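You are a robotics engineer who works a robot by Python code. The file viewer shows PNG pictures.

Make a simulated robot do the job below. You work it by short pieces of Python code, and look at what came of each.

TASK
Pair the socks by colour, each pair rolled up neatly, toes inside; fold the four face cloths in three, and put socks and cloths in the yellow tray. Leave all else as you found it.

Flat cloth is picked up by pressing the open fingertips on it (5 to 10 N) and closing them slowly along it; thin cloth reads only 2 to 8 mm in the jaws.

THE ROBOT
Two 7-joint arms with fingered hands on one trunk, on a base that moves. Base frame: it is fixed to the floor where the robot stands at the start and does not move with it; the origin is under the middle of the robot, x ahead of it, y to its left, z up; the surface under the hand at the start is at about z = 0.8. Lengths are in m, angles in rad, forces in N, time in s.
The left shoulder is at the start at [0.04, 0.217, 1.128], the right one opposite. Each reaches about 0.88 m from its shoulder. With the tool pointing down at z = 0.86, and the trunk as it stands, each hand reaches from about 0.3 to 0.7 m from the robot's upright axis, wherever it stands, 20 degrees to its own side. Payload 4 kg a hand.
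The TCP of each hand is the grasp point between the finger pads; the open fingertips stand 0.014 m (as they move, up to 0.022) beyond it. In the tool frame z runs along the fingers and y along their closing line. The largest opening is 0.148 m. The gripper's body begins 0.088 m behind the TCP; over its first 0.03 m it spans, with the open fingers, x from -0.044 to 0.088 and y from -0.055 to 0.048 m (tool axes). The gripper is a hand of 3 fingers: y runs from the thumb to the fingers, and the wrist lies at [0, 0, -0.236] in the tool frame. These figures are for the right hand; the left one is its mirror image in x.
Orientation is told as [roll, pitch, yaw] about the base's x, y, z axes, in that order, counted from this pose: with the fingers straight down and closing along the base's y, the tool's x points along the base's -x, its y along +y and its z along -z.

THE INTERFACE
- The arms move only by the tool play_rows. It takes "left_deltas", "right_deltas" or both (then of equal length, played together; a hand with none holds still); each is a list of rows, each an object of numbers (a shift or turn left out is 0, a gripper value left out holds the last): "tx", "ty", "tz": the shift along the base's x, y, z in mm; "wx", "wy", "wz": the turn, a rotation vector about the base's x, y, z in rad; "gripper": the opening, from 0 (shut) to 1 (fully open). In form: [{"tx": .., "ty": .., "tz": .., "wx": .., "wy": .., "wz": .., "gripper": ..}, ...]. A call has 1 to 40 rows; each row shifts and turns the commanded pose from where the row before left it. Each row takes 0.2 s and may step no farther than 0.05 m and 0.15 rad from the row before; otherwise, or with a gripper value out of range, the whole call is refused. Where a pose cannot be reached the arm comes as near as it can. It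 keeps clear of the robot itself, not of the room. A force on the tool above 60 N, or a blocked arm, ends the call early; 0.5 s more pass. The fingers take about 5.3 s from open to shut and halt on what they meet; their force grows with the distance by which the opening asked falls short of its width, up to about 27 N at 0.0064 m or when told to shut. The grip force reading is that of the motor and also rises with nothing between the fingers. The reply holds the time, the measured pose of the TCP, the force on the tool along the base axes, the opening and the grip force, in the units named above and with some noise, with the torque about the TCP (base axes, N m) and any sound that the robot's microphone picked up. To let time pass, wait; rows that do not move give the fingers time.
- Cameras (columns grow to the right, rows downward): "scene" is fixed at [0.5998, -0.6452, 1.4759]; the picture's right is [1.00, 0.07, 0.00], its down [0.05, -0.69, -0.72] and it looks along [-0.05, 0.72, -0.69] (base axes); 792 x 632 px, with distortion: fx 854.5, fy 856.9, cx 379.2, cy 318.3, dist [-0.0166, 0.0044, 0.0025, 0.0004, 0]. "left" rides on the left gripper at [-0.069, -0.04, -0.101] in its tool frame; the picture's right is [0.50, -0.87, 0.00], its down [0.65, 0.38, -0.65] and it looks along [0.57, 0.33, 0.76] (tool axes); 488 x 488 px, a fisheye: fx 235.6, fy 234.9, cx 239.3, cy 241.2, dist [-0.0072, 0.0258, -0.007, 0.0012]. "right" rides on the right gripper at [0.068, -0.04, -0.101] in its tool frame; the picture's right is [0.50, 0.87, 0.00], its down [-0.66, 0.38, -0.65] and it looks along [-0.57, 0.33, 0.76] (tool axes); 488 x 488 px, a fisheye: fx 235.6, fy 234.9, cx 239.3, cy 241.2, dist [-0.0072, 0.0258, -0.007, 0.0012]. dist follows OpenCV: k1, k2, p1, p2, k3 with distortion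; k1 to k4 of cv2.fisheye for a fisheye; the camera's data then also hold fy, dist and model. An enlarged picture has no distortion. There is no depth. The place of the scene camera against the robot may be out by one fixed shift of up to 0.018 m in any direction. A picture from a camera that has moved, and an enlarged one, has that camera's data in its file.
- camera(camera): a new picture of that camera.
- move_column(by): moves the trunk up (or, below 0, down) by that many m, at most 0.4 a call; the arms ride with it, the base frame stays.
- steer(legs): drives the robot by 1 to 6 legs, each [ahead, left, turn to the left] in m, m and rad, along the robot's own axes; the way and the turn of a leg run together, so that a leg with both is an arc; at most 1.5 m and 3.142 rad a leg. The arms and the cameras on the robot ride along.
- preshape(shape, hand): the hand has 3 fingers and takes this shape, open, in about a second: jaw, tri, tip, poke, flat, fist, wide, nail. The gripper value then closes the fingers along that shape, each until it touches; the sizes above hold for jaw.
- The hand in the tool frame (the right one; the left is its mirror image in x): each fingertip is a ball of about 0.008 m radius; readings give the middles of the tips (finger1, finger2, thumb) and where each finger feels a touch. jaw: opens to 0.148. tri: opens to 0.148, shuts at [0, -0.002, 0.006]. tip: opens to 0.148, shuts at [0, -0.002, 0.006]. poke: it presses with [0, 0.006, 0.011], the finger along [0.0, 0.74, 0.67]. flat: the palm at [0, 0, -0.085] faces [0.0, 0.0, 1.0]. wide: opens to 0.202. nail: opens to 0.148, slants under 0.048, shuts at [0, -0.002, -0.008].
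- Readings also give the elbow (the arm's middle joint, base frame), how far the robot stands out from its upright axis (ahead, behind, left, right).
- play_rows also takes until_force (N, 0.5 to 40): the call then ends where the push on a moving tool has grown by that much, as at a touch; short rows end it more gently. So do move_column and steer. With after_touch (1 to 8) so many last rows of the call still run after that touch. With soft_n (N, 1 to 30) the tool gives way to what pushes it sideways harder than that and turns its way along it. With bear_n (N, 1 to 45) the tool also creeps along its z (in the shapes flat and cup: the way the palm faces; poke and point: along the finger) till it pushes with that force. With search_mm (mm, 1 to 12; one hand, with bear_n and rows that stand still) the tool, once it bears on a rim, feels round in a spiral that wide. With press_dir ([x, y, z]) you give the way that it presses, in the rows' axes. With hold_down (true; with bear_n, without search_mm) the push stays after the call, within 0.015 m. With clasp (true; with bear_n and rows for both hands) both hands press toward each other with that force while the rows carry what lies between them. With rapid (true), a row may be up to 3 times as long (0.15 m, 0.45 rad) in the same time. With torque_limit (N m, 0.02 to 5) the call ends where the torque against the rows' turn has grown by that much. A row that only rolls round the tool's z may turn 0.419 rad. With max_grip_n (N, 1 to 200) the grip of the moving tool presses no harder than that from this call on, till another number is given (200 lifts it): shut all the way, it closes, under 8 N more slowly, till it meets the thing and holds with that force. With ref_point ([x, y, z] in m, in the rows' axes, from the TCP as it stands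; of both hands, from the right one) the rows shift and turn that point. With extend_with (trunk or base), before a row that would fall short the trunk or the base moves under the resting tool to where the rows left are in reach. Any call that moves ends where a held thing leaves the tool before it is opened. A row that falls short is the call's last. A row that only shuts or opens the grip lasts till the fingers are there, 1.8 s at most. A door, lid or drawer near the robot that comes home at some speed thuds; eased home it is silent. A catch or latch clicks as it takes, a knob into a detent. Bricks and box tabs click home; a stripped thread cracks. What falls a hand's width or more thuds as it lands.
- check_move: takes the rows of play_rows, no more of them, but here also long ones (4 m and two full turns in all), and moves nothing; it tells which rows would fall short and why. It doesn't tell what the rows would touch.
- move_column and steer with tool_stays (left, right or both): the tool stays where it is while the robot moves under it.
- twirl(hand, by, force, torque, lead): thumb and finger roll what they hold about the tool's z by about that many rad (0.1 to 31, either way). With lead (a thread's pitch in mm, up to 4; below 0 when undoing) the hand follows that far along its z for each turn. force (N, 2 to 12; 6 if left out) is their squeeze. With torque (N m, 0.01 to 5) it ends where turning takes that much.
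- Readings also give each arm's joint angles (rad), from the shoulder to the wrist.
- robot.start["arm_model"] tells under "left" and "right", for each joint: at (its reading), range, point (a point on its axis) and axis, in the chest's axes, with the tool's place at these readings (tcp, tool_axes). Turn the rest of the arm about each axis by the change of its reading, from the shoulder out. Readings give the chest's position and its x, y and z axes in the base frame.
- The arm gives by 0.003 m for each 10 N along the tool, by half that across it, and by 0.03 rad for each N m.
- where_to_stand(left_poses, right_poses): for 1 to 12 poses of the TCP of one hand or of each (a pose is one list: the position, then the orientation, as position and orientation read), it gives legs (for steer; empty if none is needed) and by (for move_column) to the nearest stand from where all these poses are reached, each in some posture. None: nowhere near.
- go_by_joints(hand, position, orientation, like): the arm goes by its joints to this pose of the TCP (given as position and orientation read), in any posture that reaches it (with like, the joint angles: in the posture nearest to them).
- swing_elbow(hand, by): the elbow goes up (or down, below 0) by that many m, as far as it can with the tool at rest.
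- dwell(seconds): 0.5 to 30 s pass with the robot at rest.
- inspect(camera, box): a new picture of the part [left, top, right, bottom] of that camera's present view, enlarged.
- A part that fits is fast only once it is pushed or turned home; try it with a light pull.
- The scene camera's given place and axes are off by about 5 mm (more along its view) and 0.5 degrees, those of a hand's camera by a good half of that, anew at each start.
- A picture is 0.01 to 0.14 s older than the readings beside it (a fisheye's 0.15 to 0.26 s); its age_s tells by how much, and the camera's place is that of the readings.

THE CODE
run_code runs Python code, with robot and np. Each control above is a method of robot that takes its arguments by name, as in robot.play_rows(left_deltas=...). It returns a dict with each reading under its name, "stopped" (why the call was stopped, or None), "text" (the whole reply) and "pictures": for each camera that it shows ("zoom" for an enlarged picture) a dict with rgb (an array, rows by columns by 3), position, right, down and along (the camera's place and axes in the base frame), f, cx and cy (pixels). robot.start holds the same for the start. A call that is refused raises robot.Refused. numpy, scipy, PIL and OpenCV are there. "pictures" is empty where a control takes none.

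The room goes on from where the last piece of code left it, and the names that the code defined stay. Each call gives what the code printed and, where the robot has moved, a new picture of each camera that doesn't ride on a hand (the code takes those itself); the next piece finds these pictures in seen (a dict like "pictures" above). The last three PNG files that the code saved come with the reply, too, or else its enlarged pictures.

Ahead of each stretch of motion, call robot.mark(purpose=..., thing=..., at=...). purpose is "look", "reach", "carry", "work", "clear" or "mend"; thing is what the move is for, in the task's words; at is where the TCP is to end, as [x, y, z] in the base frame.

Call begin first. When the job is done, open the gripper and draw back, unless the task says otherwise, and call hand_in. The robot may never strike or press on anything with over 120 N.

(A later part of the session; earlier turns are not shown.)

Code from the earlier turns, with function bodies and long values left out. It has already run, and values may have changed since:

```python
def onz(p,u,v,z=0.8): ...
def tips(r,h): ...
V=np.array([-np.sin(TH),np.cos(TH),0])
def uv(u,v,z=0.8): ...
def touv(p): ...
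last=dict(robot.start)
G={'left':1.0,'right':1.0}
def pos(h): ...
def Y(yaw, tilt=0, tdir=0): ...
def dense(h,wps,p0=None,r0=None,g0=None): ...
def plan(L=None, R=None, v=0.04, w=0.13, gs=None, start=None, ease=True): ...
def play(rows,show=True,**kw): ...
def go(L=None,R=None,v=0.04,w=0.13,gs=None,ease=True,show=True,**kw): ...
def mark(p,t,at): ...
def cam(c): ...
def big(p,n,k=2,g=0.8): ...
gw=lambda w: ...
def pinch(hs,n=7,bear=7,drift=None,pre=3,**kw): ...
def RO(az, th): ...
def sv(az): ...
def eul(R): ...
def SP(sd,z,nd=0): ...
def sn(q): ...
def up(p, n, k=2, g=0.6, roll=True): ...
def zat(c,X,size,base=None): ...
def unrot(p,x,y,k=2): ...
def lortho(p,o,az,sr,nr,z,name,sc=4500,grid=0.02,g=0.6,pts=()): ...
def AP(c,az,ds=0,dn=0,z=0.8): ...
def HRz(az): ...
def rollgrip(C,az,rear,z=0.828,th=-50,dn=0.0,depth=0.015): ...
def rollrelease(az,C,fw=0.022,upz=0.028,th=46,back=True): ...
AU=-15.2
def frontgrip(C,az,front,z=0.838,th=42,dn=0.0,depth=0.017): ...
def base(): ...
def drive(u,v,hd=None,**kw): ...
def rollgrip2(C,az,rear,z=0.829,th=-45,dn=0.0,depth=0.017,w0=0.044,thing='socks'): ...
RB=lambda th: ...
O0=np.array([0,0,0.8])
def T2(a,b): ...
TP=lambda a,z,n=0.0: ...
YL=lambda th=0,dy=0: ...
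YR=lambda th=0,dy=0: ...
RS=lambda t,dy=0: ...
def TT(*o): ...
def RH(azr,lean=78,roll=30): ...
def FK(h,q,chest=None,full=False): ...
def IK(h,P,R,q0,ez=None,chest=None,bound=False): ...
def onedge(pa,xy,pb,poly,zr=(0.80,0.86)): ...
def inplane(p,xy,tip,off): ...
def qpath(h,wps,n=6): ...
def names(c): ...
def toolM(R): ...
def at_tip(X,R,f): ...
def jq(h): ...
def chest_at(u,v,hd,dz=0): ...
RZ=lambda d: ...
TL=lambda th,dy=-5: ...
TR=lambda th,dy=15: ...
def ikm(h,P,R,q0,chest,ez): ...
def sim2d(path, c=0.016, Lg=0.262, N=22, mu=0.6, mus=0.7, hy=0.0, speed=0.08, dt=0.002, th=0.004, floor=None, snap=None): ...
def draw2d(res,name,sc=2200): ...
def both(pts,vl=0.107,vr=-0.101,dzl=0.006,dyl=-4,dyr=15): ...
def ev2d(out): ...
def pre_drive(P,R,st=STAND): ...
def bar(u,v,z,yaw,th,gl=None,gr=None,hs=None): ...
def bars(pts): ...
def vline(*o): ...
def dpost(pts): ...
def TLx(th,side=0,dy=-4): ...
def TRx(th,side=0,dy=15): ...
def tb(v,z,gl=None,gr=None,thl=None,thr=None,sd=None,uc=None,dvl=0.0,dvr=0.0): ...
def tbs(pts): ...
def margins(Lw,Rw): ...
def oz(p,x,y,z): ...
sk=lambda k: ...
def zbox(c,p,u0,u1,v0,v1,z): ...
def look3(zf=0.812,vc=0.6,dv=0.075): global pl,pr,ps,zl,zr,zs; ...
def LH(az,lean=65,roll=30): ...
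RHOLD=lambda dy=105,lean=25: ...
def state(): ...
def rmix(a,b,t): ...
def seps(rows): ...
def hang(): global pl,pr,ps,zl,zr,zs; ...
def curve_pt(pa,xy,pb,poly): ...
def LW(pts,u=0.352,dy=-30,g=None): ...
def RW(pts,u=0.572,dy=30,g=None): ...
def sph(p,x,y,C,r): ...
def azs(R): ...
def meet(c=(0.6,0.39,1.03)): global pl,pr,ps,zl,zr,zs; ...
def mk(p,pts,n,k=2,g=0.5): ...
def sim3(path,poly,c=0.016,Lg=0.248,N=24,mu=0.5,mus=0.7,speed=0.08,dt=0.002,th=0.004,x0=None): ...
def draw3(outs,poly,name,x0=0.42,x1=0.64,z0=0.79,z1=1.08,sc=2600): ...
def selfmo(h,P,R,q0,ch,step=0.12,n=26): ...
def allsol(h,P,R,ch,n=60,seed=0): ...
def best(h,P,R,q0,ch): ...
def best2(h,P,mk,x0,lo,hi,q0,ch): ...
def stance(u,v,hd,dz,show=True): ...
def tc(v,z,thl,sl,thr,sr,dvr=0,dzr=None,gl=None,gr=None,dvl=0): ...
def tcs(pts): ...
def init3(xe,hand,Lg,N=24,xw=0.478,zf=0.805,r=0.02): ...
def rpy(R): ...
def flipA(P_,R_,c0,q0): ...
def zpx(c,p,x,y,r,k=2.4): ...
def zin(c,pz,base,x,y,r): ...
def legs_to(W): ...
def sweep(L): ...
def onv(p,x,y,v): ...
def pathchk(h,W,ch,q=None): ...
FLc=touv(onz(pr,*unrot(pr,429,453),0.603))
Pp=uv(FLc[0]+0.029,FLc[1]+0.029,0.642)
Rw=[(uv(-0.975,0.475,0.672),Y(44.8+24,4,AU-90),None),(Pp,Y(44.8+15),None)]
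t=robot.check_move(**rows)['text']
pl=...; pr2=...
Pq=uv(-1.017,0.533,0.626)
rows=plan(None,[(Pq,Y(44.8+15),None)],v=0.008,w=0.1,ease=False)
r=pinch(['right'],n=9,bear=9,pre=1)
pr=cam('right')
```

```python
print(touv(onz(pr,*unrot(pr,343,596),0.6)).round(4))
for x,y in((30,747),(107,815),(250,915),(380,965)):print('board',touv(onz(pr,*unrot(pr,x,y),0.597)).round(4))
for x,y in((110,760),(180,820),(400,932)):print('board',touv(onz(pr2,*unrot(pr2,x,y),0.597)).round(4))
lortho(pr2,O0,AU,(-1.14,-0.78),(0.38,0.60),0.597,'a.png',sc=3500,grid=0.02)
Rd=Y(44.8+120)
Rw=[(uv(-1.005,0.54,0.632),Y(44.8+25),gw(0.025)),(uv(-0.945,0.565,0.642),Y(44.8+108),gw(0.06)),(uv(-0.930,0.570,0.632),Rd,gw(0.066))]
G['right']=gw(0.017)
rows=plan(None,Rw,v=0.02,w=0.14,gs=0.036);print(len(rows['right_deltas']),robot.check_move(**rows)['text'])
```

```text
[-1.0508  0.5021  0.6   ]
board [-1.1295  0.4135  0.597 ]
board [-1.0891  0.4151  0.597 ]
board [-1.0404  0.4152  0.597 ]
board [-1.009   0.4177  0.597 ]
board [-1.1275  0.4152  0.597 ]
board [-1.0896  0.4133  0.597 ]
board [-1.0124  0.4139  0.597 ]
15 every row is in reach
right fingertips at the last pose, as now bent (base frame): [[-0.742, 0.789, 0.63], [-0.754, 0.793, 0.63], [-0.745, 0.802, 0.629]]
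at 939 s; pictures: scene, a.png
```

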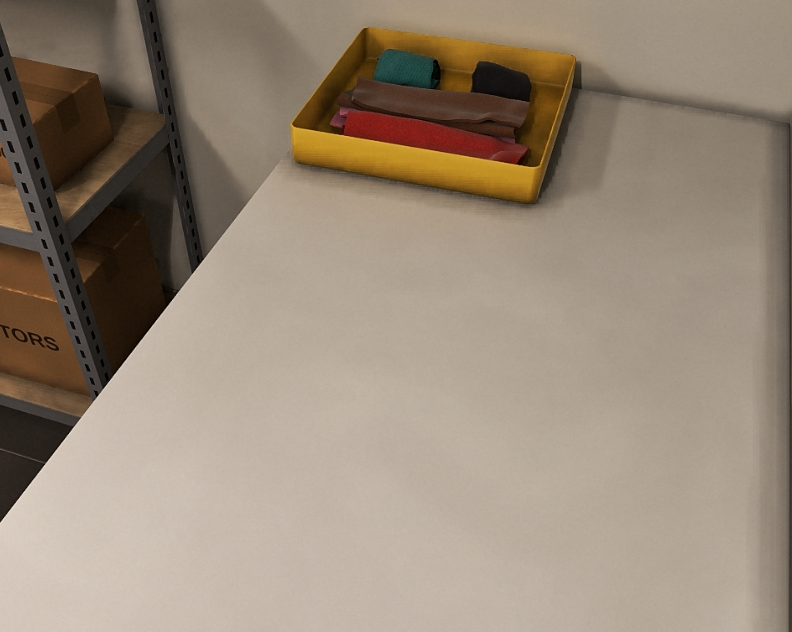

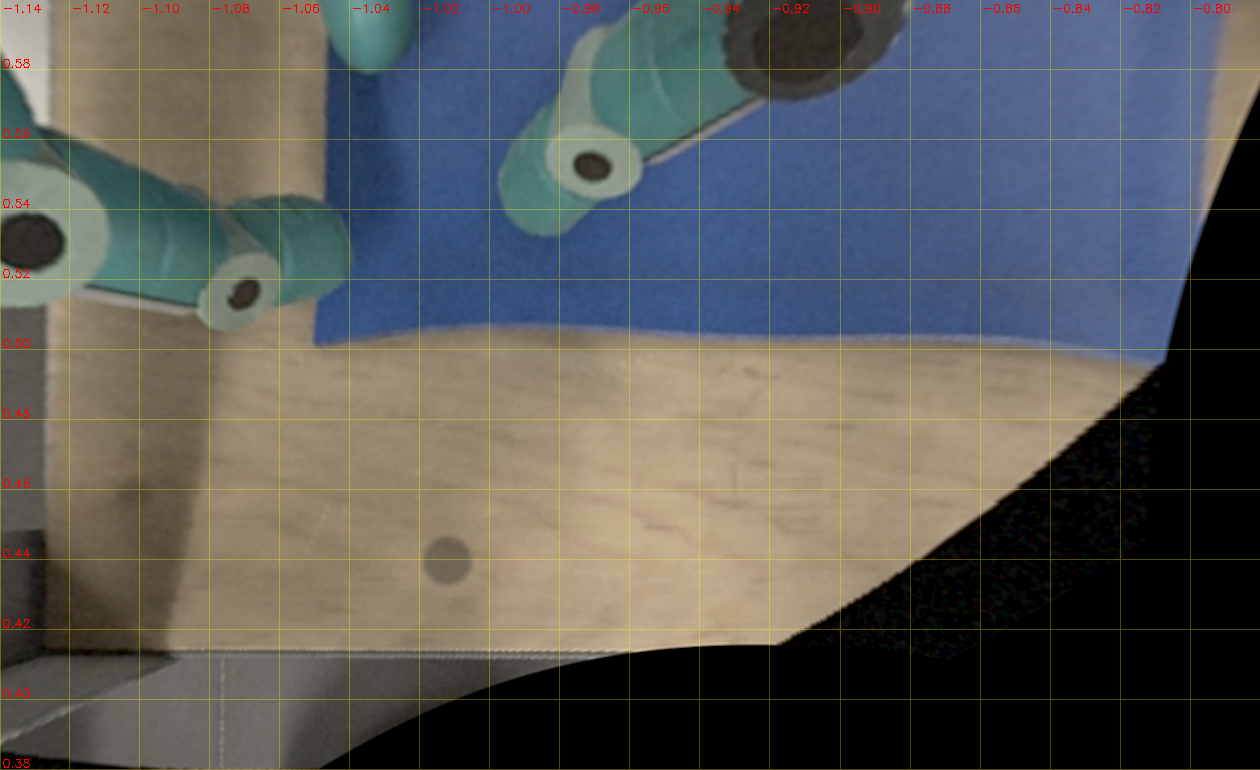

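```python
mark('mend','blue face cloth',uv(-0.93,0.57,0.62))
r=play(rows,show=False);print(r['stopped'])
r=play({'right_deltas':[dict(tz=-3)]*7},until_force=4)
def dvrows(d,n):
    s=np.minimum(1,np.minimum(np.arange(n)+0.8,n-np.arange(n)-0.2)/1.8);s=s/s.sum()
    return [dict(tx=float(d[0]*1000*x),ty=float(d[1]*1000*x)) for x in s]
if r['stopped']:
    mark('work','blue face cloth',pos('right')-0.06*V)
    r=play({'right_deltas':[{}]+dvrows(-0.06*V,8)},bear_n=4)
state();pr=cam('right');pl=cam('left');up(pr,'b.png');up(zat('left',uv(-0.93,0.5,0.6),0.4,pl),'c.png')
lortho(pr,O0,AU,(-1.10,-0.76),(0.38,0.62),0.6,'a.png',sc=3500,grid=0.02)
```

```text
None
t=945.7 stop=stopped in row 7 (right hand): the force on the tool changed by as much as was asked; the commanded pose now lies on the row's line, as far along as the tool got
 l p=[-1.0852, 0.6049, 0.8693] o=[-0.24, 0.22, -2.3] F=[-0.6, 0.1, -0.1] w=0.0384 gf=0.1
 r p=[-0.7475, 0.7929, 0.6138] o=[0.0, -0.0, 2.87] F=[1.3, 1.3, 2.3] w=0.0658 gf=0.0 | right_touch: [[0.0347, 0.0194, 0.0141], [-0.0353, 0.0214, 0.015], -] ; right joints allow a turn about the tool's z of: [3.142, -2.967] ; stops so far: 1 ; stopped in row 7 (right hand): the force on the tool changed by as much as was asked; the commanded pose now lies on the row's line, as far along as the tool got
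t=948.1 stop=None
 l p=[-1.0851, 0.6047, 0.8695] o=[-0.24, 0.22, -2.3] F=[-0.5, 0.0, -0.2] w=0.0384 gf=0.0
 r p=[-0.7636, 0.7352, 0.6141] o=[0.0, 0.0, 2.88] F=[2.3, 1.9, 3.4] w=0.0661 gf=0.1 | right_touch: [[0.0358, 0.0211, 0.0149], [-0.037, 0.0195, 0.0153], -] ; right joints allow a turn about the tool's z of: [2.967, -3.316] ; stops so far: 1
L [-1.206  0.299  0.87 ] R [-0.93   0.509  0.614] post 0.216 [ 2.3   0.62 -1.78  2.3  -1.85  1.81  2.17] [ 1.46  0.35 -1.62  1.22 -2.18  1.75  0.33]
at 948 s; pictures: scene, b.png, c.png, a.png
```

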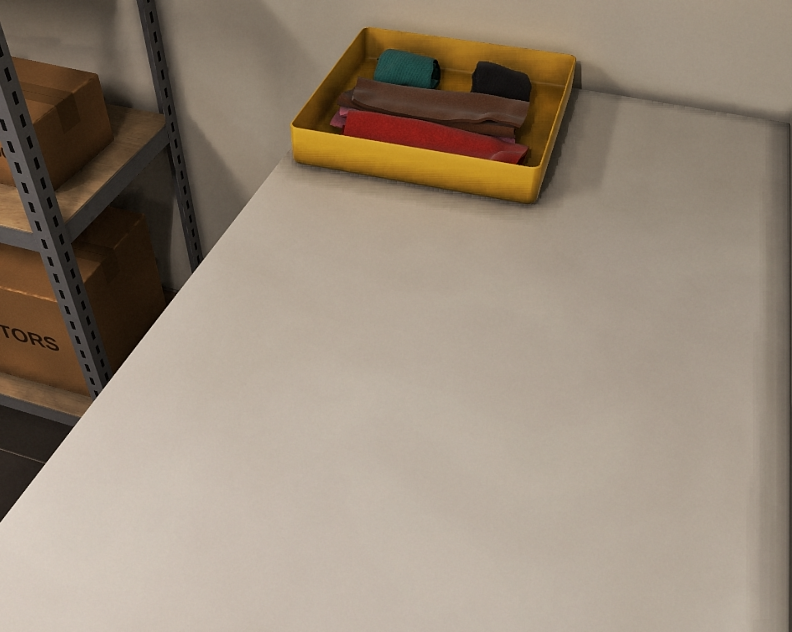

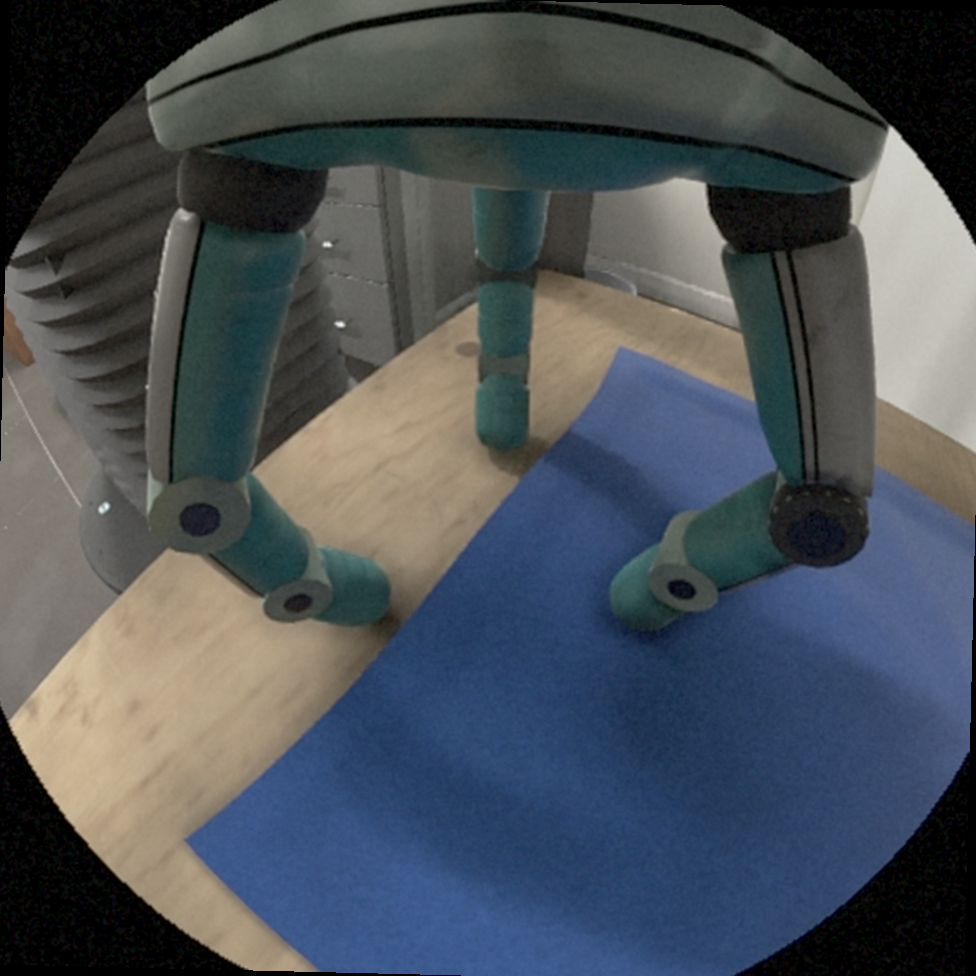

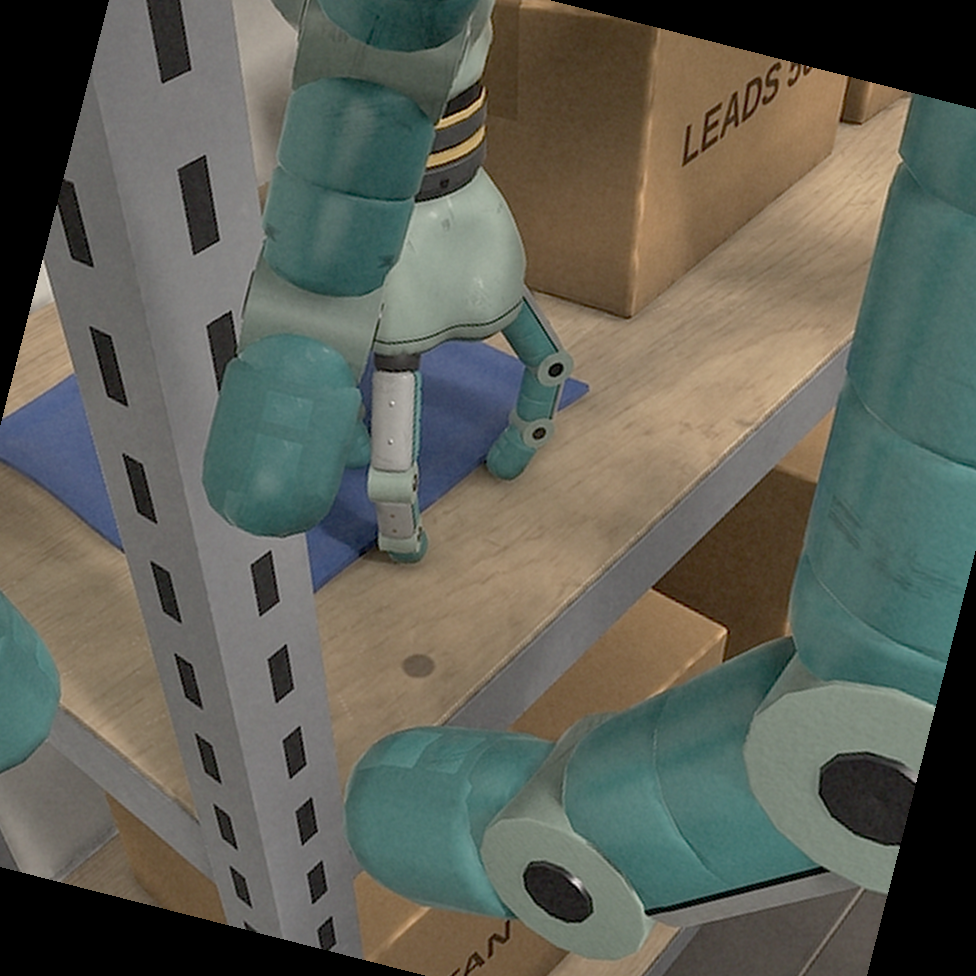

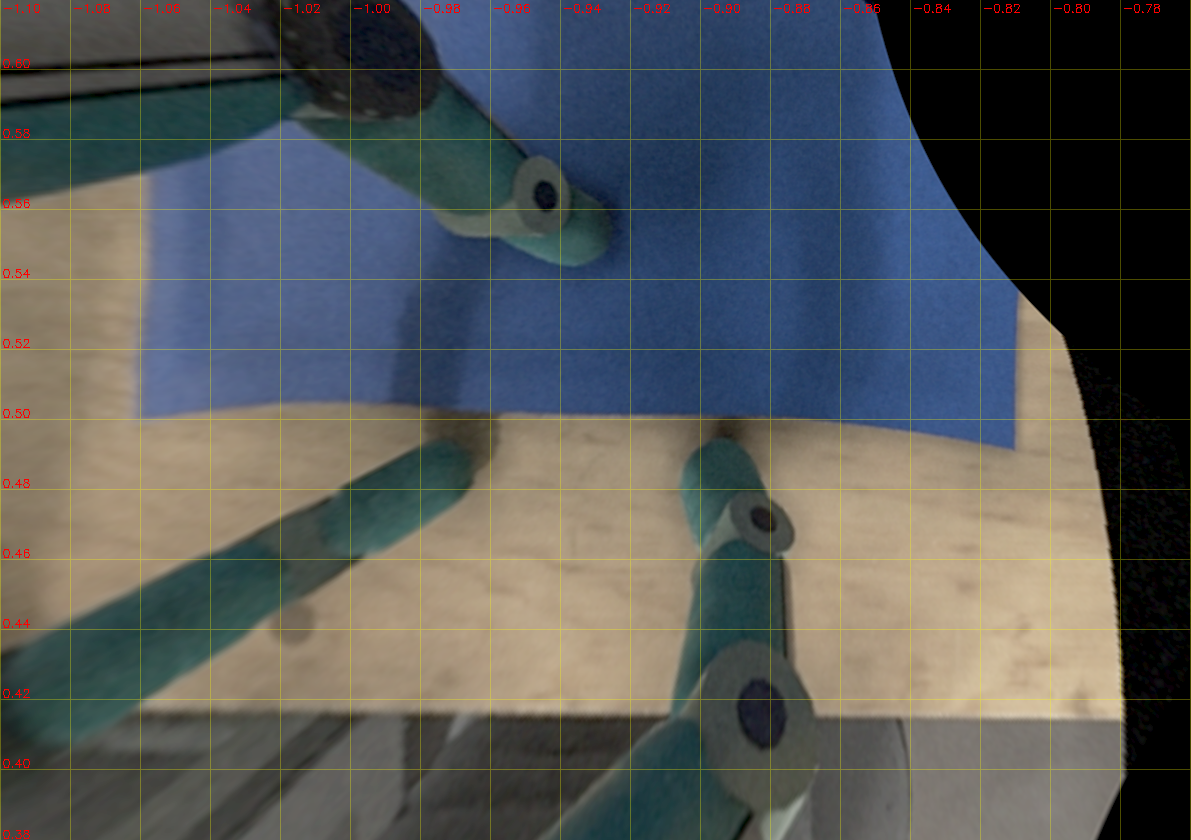

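```python
mark('mend','blue face cloth',pos('right'))
rows={'right_deltas':[{}]*3+[dict(gripper=float(x)) for x in np.linspace(G['right'],gw(0.03),11)[1:]]+[{}]*2}
r=play(rows,bear_n=8)
state();pr=cam('right');pl=cam('left');up(zat('right',pos('right'),0.16,pr),'a.png');up(zat('left',uv(-0.93,0.5,0.6),0.16,pl),'b.png')
```

```text
t=951.1 stop=stopped in row 8 (right hand): the held thing left the tool; the commanded pose is now the measured one
 l p=[-1.0852, 0.6044, 0.8696] o=[-0.24, 0.23, -2.3] F=[-0.3, -0.5, 0.1] w=0.0384 gf=0.1
 r p=[-0.7637, 0.7347, 0.6135] o=[-0.0, -0.0, 2.88] F=[-0.1, 0.1, 9.2] w=0.0489 gf=0.1 | right_touch: [[0.025, 0.0153, 0.0155], [-0.0242, 0.0162, 0.0152], [0.0011, -0.0354, 0.0152]] ; right joints allow a turn about the tool's z of: [2.967, -3.316] ; stops so far: 1 ; stopped in row 8 (right hand): the held thing left the tool; the commanded pose is now the measured one
L [-1.206  0.299  0.87 ] R [-0.93   0.509  0.614] post 0.217 [ 2.3   0.62 -1.78  2.3  -1.85  1.81  2.17] [ 1.46  0.35 -1.62  1.22 -2.18  1.74  0.34]
at 951 s; pictures: scene, a.png, b.png
```

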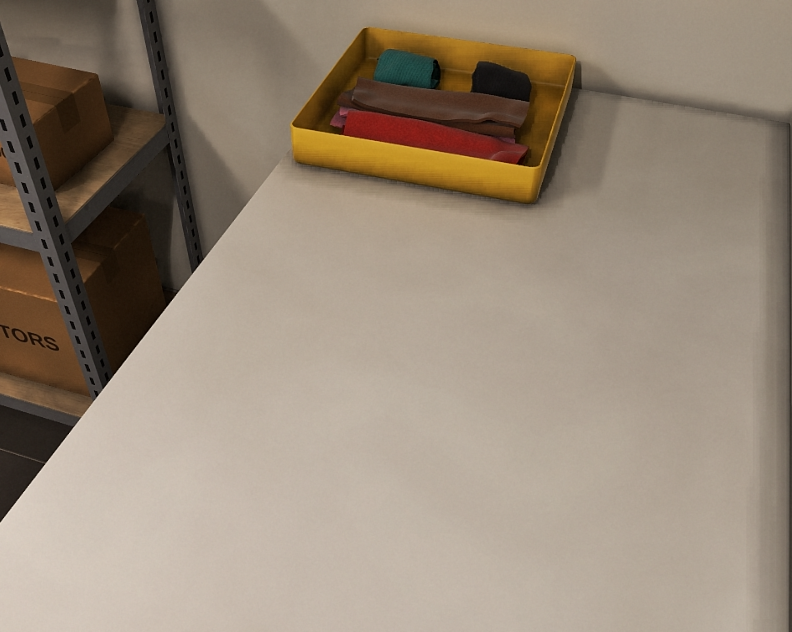

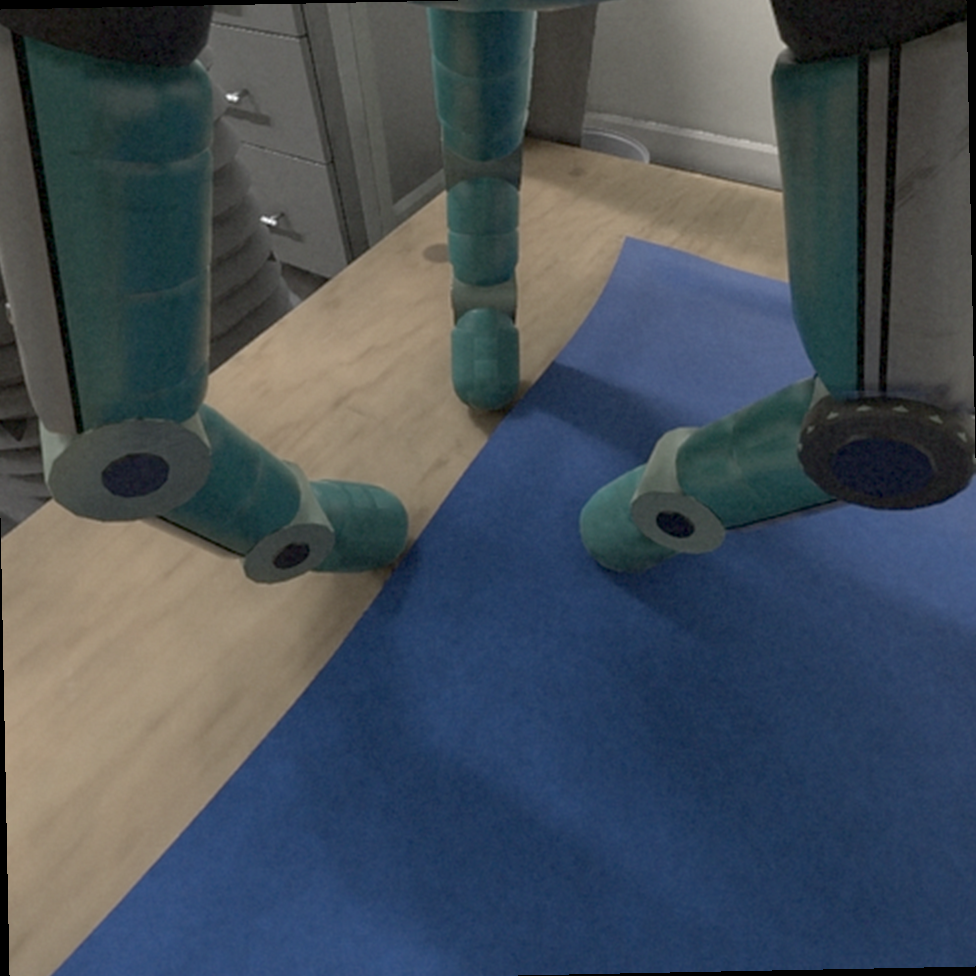

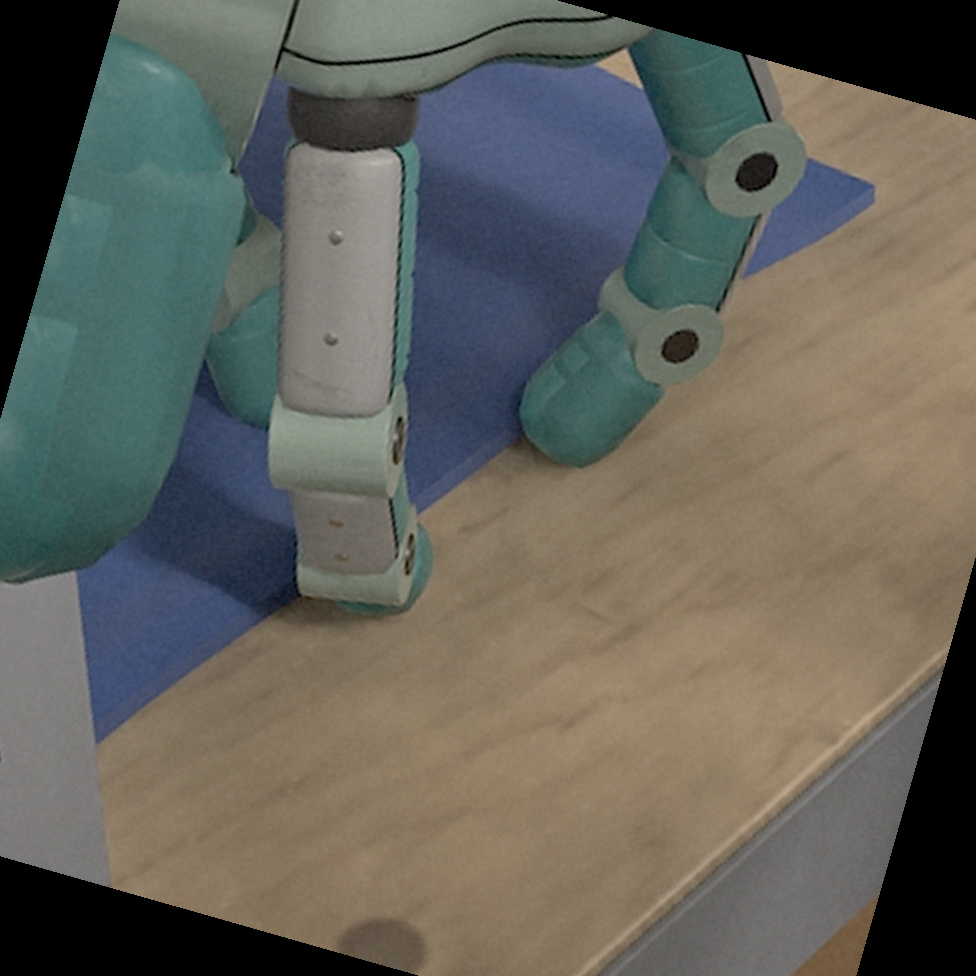

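```python
G['right']=gw(0.047)
rows={'right_deltas':[{}]+[dict(gripper=float(x)) for x in np.linspace(G['right'],0,13)[1:]]+[{}]*2}
r=play(rows,bear_n=8)
state();pr=cam('right');pl=cam('left');up(zat('right',pos('right'),0.16,pr),'a.png');up(zat('left',uv(-0.93,0.5,0.6),0.16,pl),'b.png')
```

```text
t=952.4 stop=stopped in row 2 (right hand): the held thing left the tool; the commanded pose is now the measured one
 l p=[-1.0852, 0.6045, 0.8696] o=[-0.24, 0.23, -2.3] F=[-0.6, 0.2, 0.5] w=0.0384 gf=0.1
 r p=[-0.7631, 0.7349, 0.6134] o=[0.0, -0.0, 2.88] F=[1.2, 0.4, 6.9] w=0.0414 gf=0.0 | right_touch: [[0.0239, 0.0139, 0.0152], [-0.0235, 0.0143, 0.0149], [0.0009, -0.0301, 0.0145]] ; right joints allow a turn about the tool's z of: [2.967, -3.316] ; stops so far: 1 ; stopped in row 2 (right hand): the held thing left the tool; the commanded pose is now the measured one
L [-1.206  0.299  0.87 ] R [-0.929  0.509  0.613] post 0.217 [ 2.3   0.62 -1.78  2.3  -1.85  1.81  2.17] [ 1.46  0.35 -1.62  1.22 -2.18  1.74  0.34]
at 952 s; pictures: scene, a.png, b.png
```

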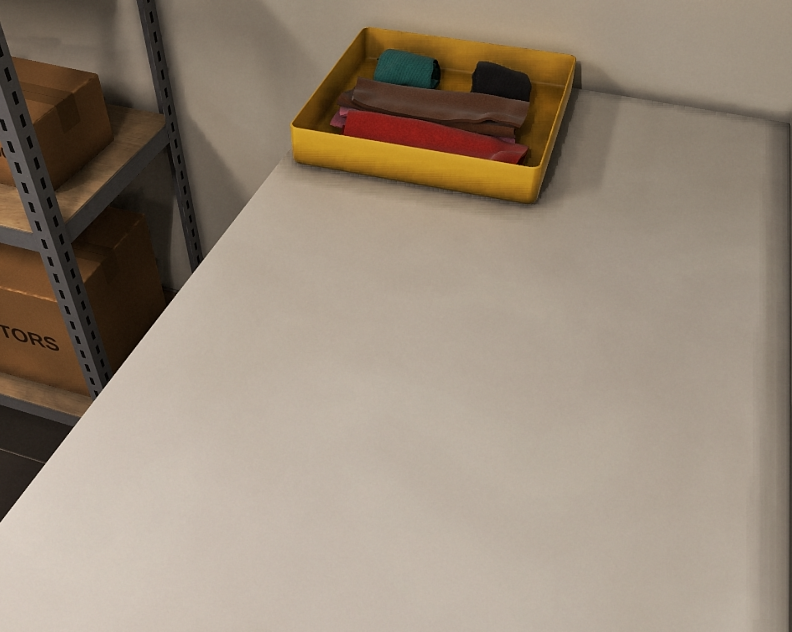

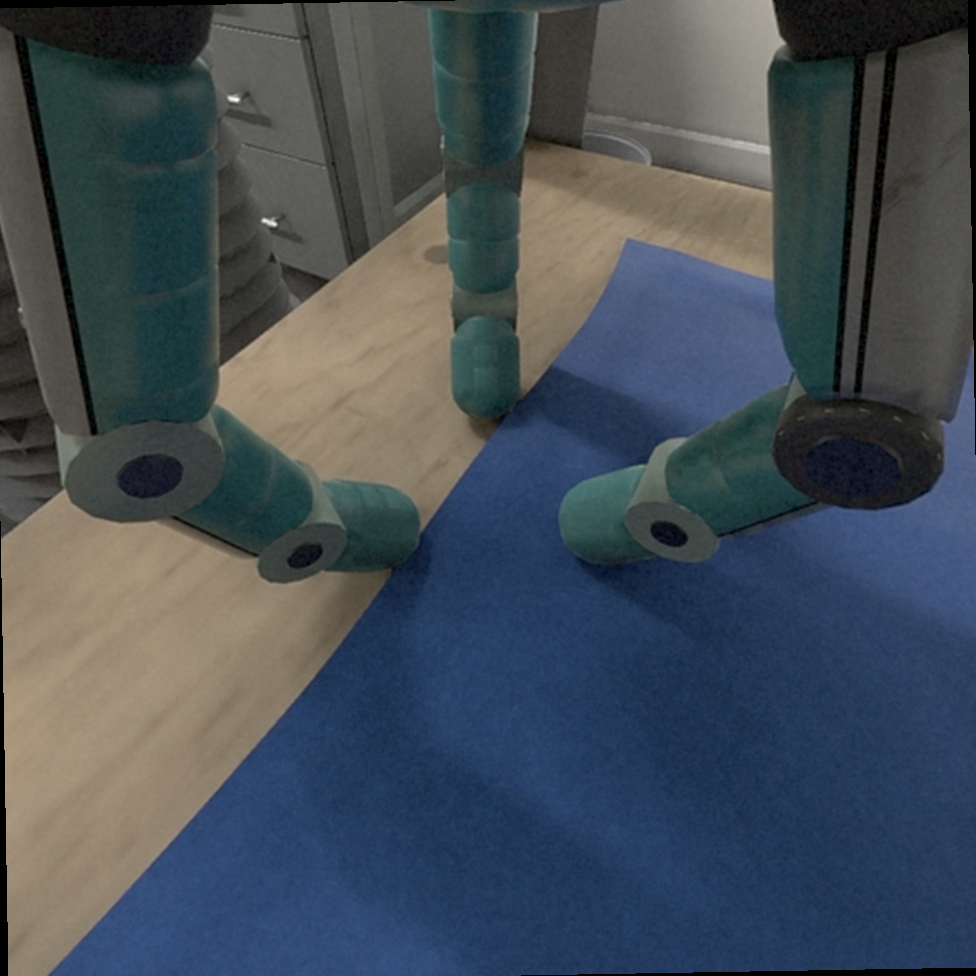

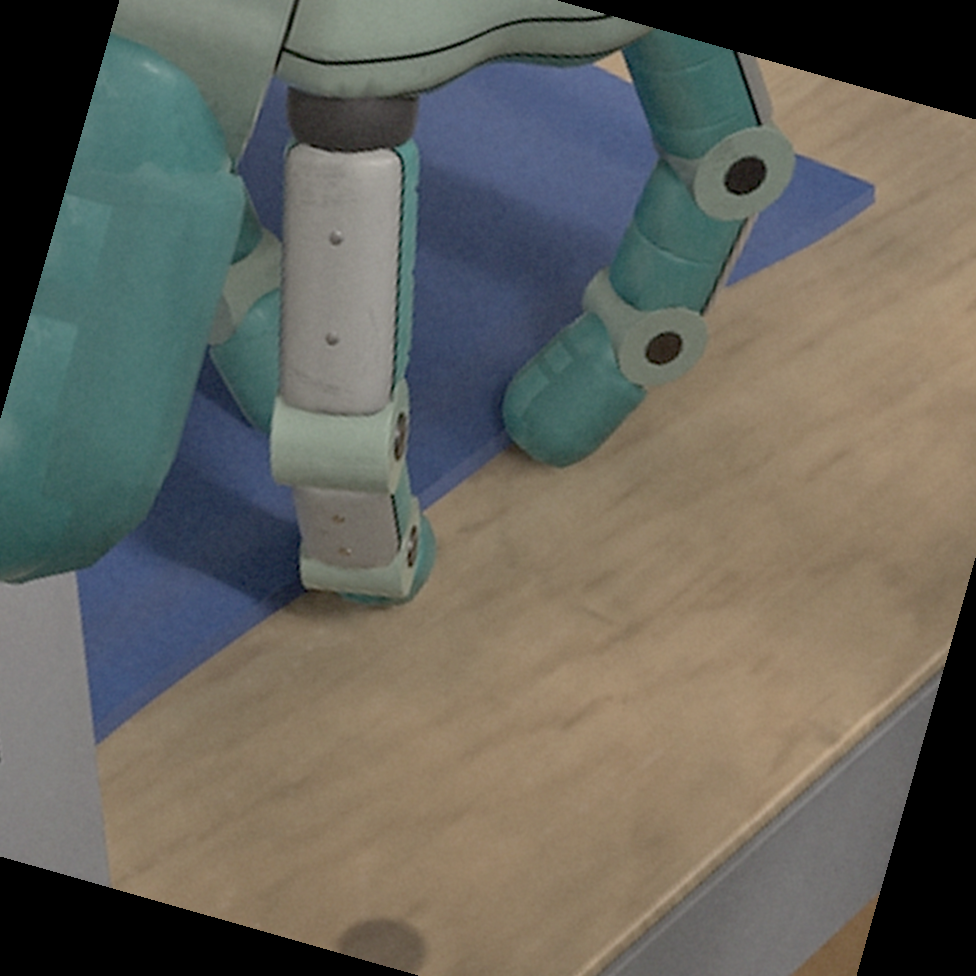

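```python
r=play({'right_deltas':[dict(gripper=0.0,tz=-1.0),dict(tz=-1.0),dict(tz=-0.5)]})
state();pr=cam('right');pl=cam('left');up(zat('right',pos('right'),0.16,pr),'a.png');up(zat('left',uv(-0.93,0.5,0.6),0.16,pl),'b.png')
```

```text
t=953.6 stop=None
 l p=[-1.0853, 0.6046, 0.8694] o=[-0.24, 0.22, -2.3] F=[-0.3, 0.1, 0.6] w=0.0384 gf=0.1
 r p=[-0.7627, 0.7364, 0.614] o=[-0.0, -0.0, 2.88] F=[1.6, 2.7, 12.2] w=0.0165 gf=0.1 | right_touch: [[0.0141, 0.0099, 0.0151], [-0.0129, 0.0104, 0.0155], [0.0004, -0.0168, 0.015]] ; right joints allow a turn about the tool's z of: [2.967, -3.316] ; stops so far: 1
L [-1.206  0.299  0.869] R [-0.929  0.511  0.614] post 0.217 [ 2.3   0.61 -1.78  2.3  -1.85  1.81  2.17] [ 1.46  0.35 -1.62  1.22 -2.18  1.74  0.33]
at 954 s; pictures: scene, a.png, b.png
```

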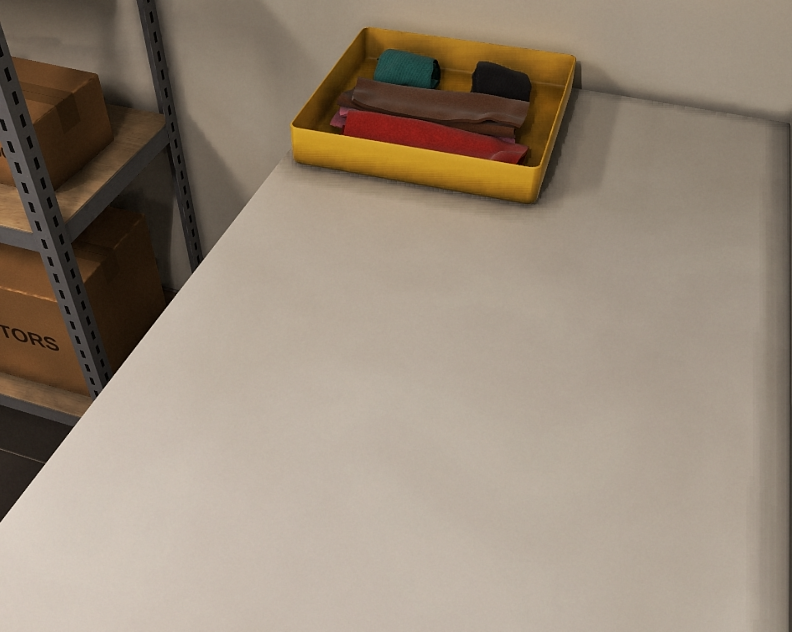

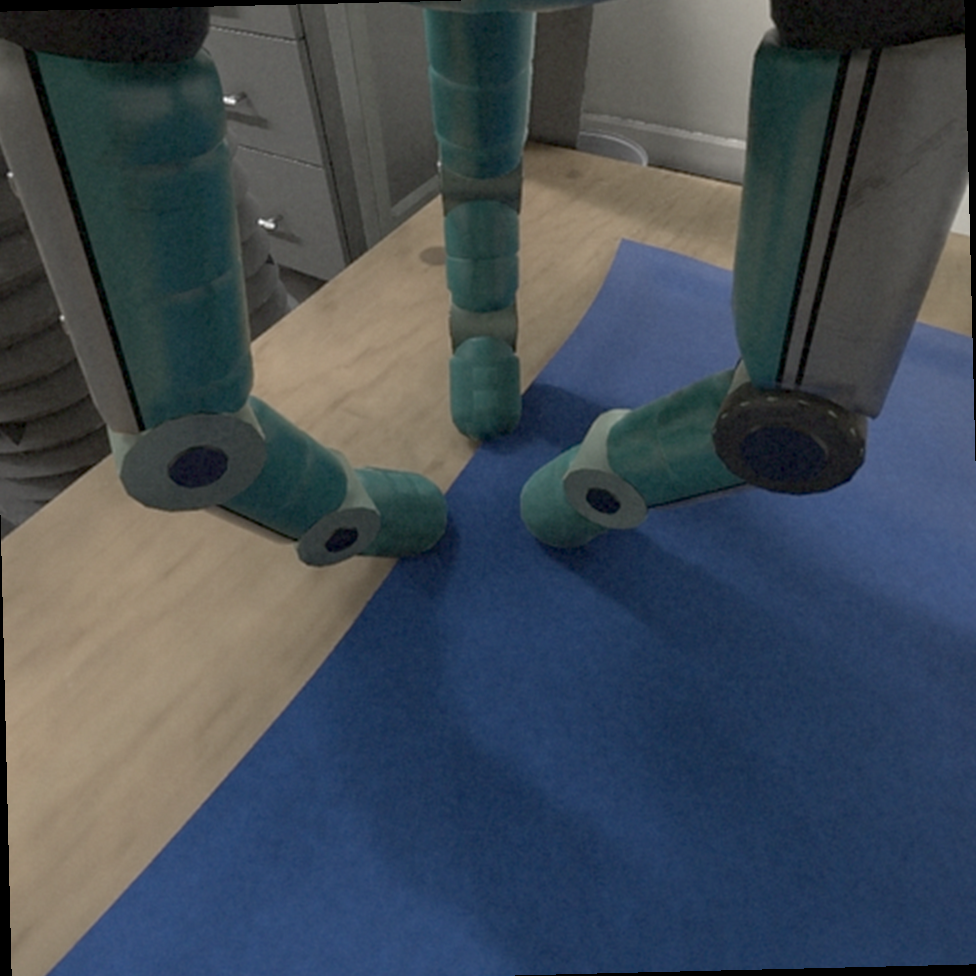

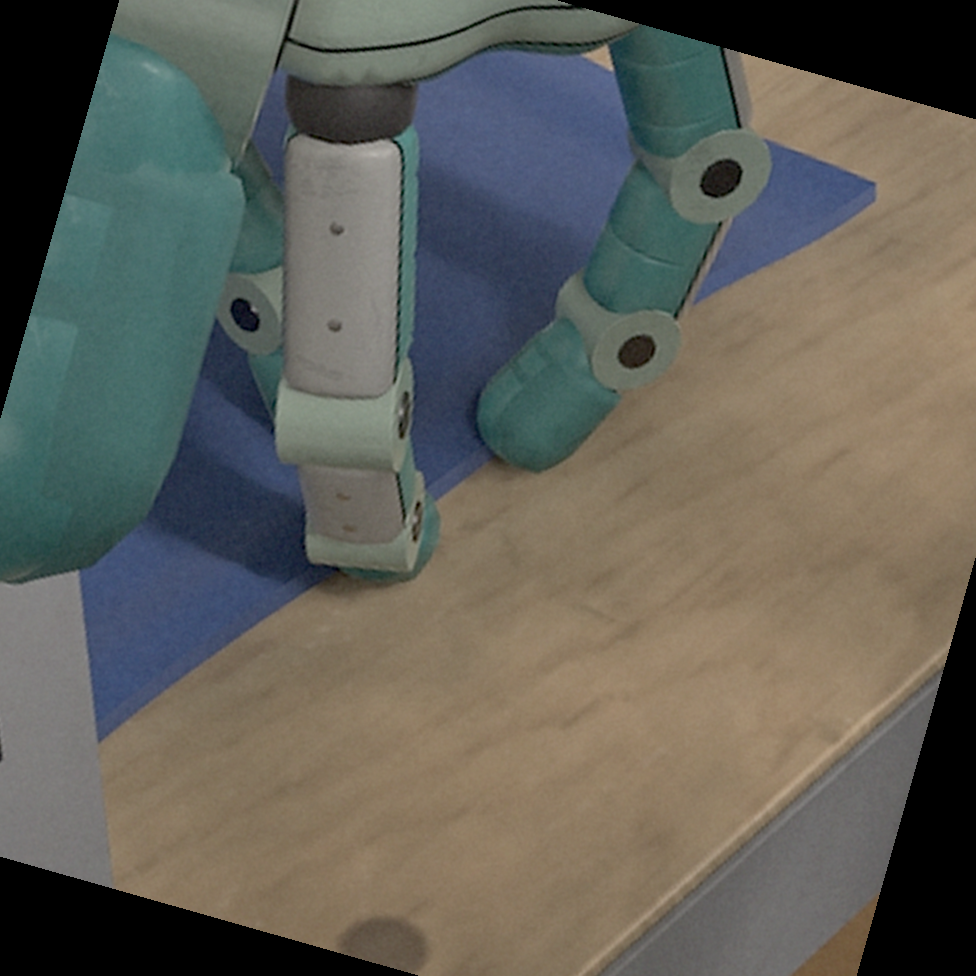

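```python
G['right']=0.0
mark('clear','blue cloth on the shelf',uv(-0.925,0.495,0.645))
r=go(None,[(uv(-0.929,0.509,0.625),None,None),(uv(-0.925,0.495,0.645),None,None)],v=0.008)
state();pr=cam('right');pl=cam('left');up(pr,'a.png');up(zat('left',uv(-0.93,0.5,0.6),0.3,pl),'b.png')
```

```text
t=956.1 stop=None
 l p=[-1.085, 0.6048, 0.8694] o=[-0.24, 0.22, -2.3] F=[-0.6, 0.4, 0.5] w=0.0384 gf=0.0
 r p=[-0.7633, 0.719, 0.638] o=[0.0, -0.0, 2.87] F=[0.6, 0.7, 0.3] w=0.0000 gf=3.3 | right joints allow a turn about the tool's z of: [2.967, -3.491] ; stops so far: 1
L [-1.206  0.299  0.869] R [-0.925  0.494  0.638] post 0.216 [ 2.3   0.62 -1.78  2.3  -1.85  1.81  2.17] [ 1.5   0.4  -1.62  1.33 -2.17  1.79  0.38]
at 956 s; pictures: scene, a.png, b.png
```

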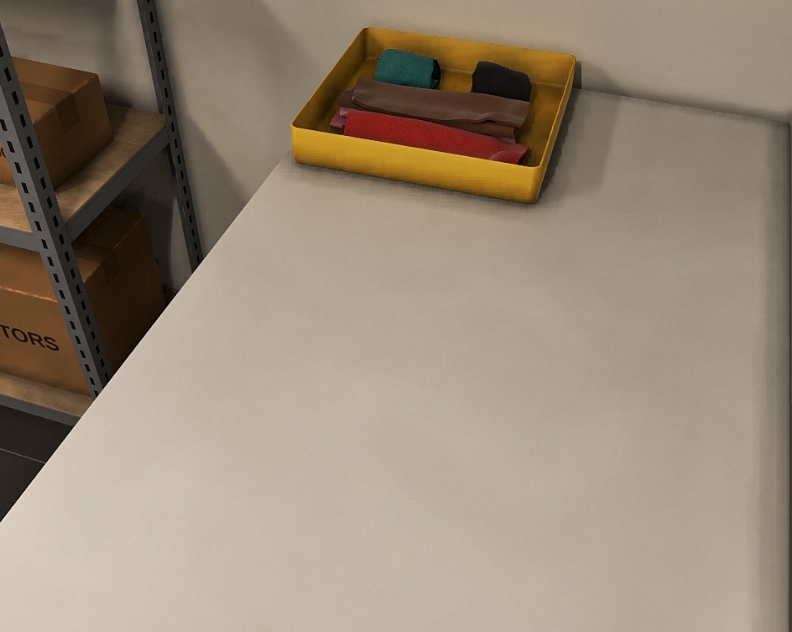

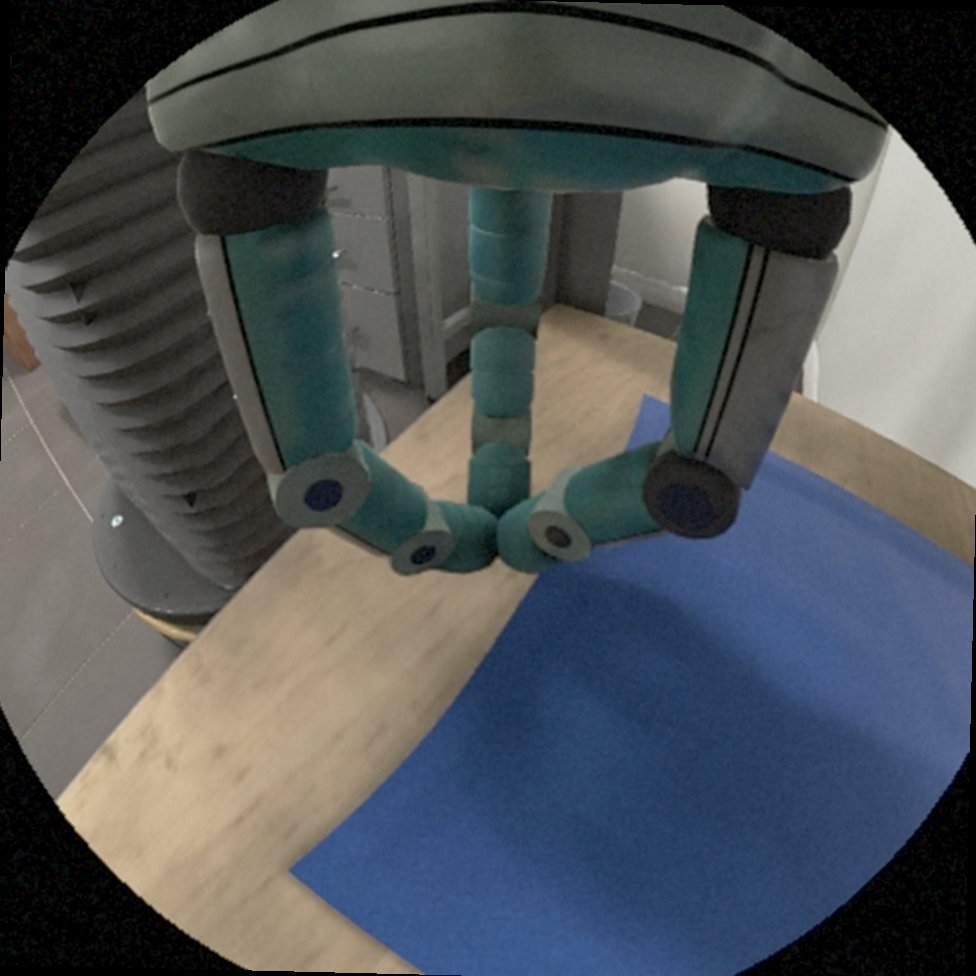

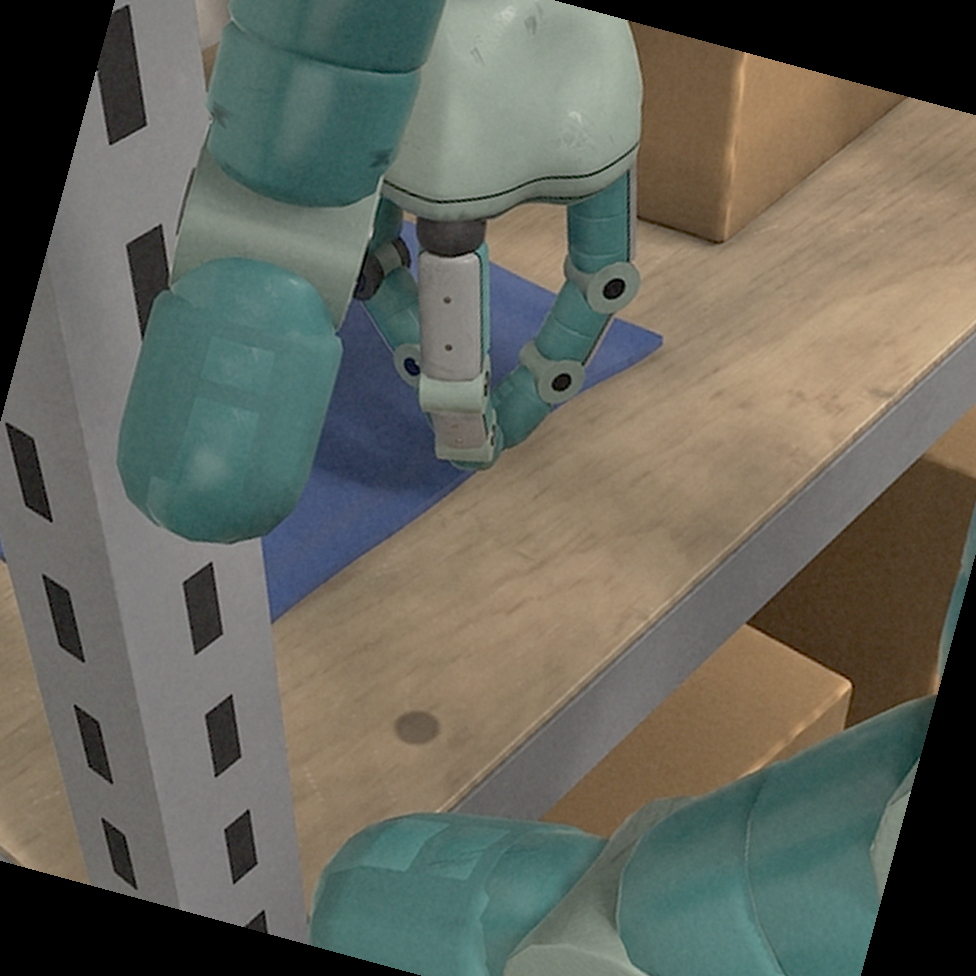

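```python
Rw=[(uv(-0.905,0.40,0.675),Y(44.8+100,6,AU-90),gw(0.015)),(uv(-0.875,0.325,0.76),Y(44.8+70,10,AU-90),gw(0.03)),(uv(-0.85,0.32,0.87),Y(44.8+45,14,AU-90),gw(0.039))]
margins(None,Rw)
rows=plan(None,Rw,v=0.035,w=0.13);t=robot.check_move(**rows)['text'];print(t[:200])
def wristpath(Rw):
    p,Rs,g=dense('right',Rw)
    for P_,R_ in zip(p,Rs): print(touv(P_).round(3),touv(P_+toolM(R_)@[0,0,-0.236]).round(3))
wristpath(Rw)
```

```text
r j5:0.40 | j4:0.26 | j4:0.32
every row is in reach
right fingertips at the last pose, as now bent (base frame): [[-0.74, 0.526, 0.862], [-0.74, 0.539, 0.865], [-0.728, 0.533, 0.866]]
[-0.925  0.494  0.638] [-0.925  0.495  0.874]
[-0.905  0.4    0.675] [-0.905  0.375  0.91 ]
[-0.875  0.325  0.76 ] [-0.875  0.284  0.992]
[-0.85  0.32  0.87] [-0.85   0.263  1.099]
at 956 s; pictures: scene
```

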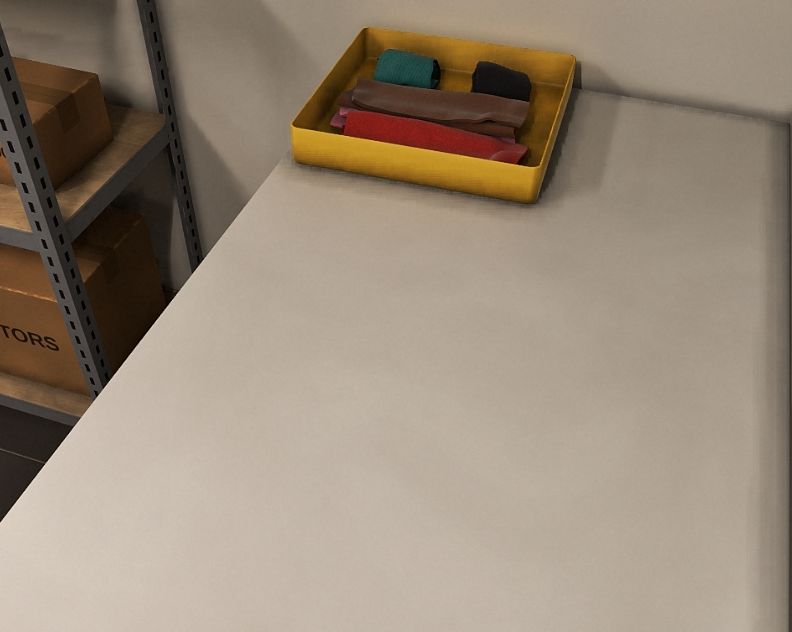

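```python
mark('clear','blue cloth on the shelf',Rw[-1][0]);r=play(rows,show=False);print(r['stopped'])
L=legs_to([(-0.70,-0.42,35)]);print(np.round(L,3));sw=sweep(L);print(sw[::2].round(3))
```

```text
None
[[-0.141 -0.483 -0.951]]
[[ 0.118 -1.025 -0.091]
 [ 0.129 -0.978 -0.11 ]
 [ 0.145 -0.934 -0.134]
 [ 0.168 -0.891 -0.161]
 [ 0.188 -0.852 -0.192]
 [ 0.201 -0.816 -0.227]
 [ 0.221 -0.783 -0.266]
 [ 0.248 -0.754 -0.307]
 [ 0.282 -0.729 -0.35 ]
 [ 0.323 -0.709 -0.396]]
at 959 s; pictures: scene
```

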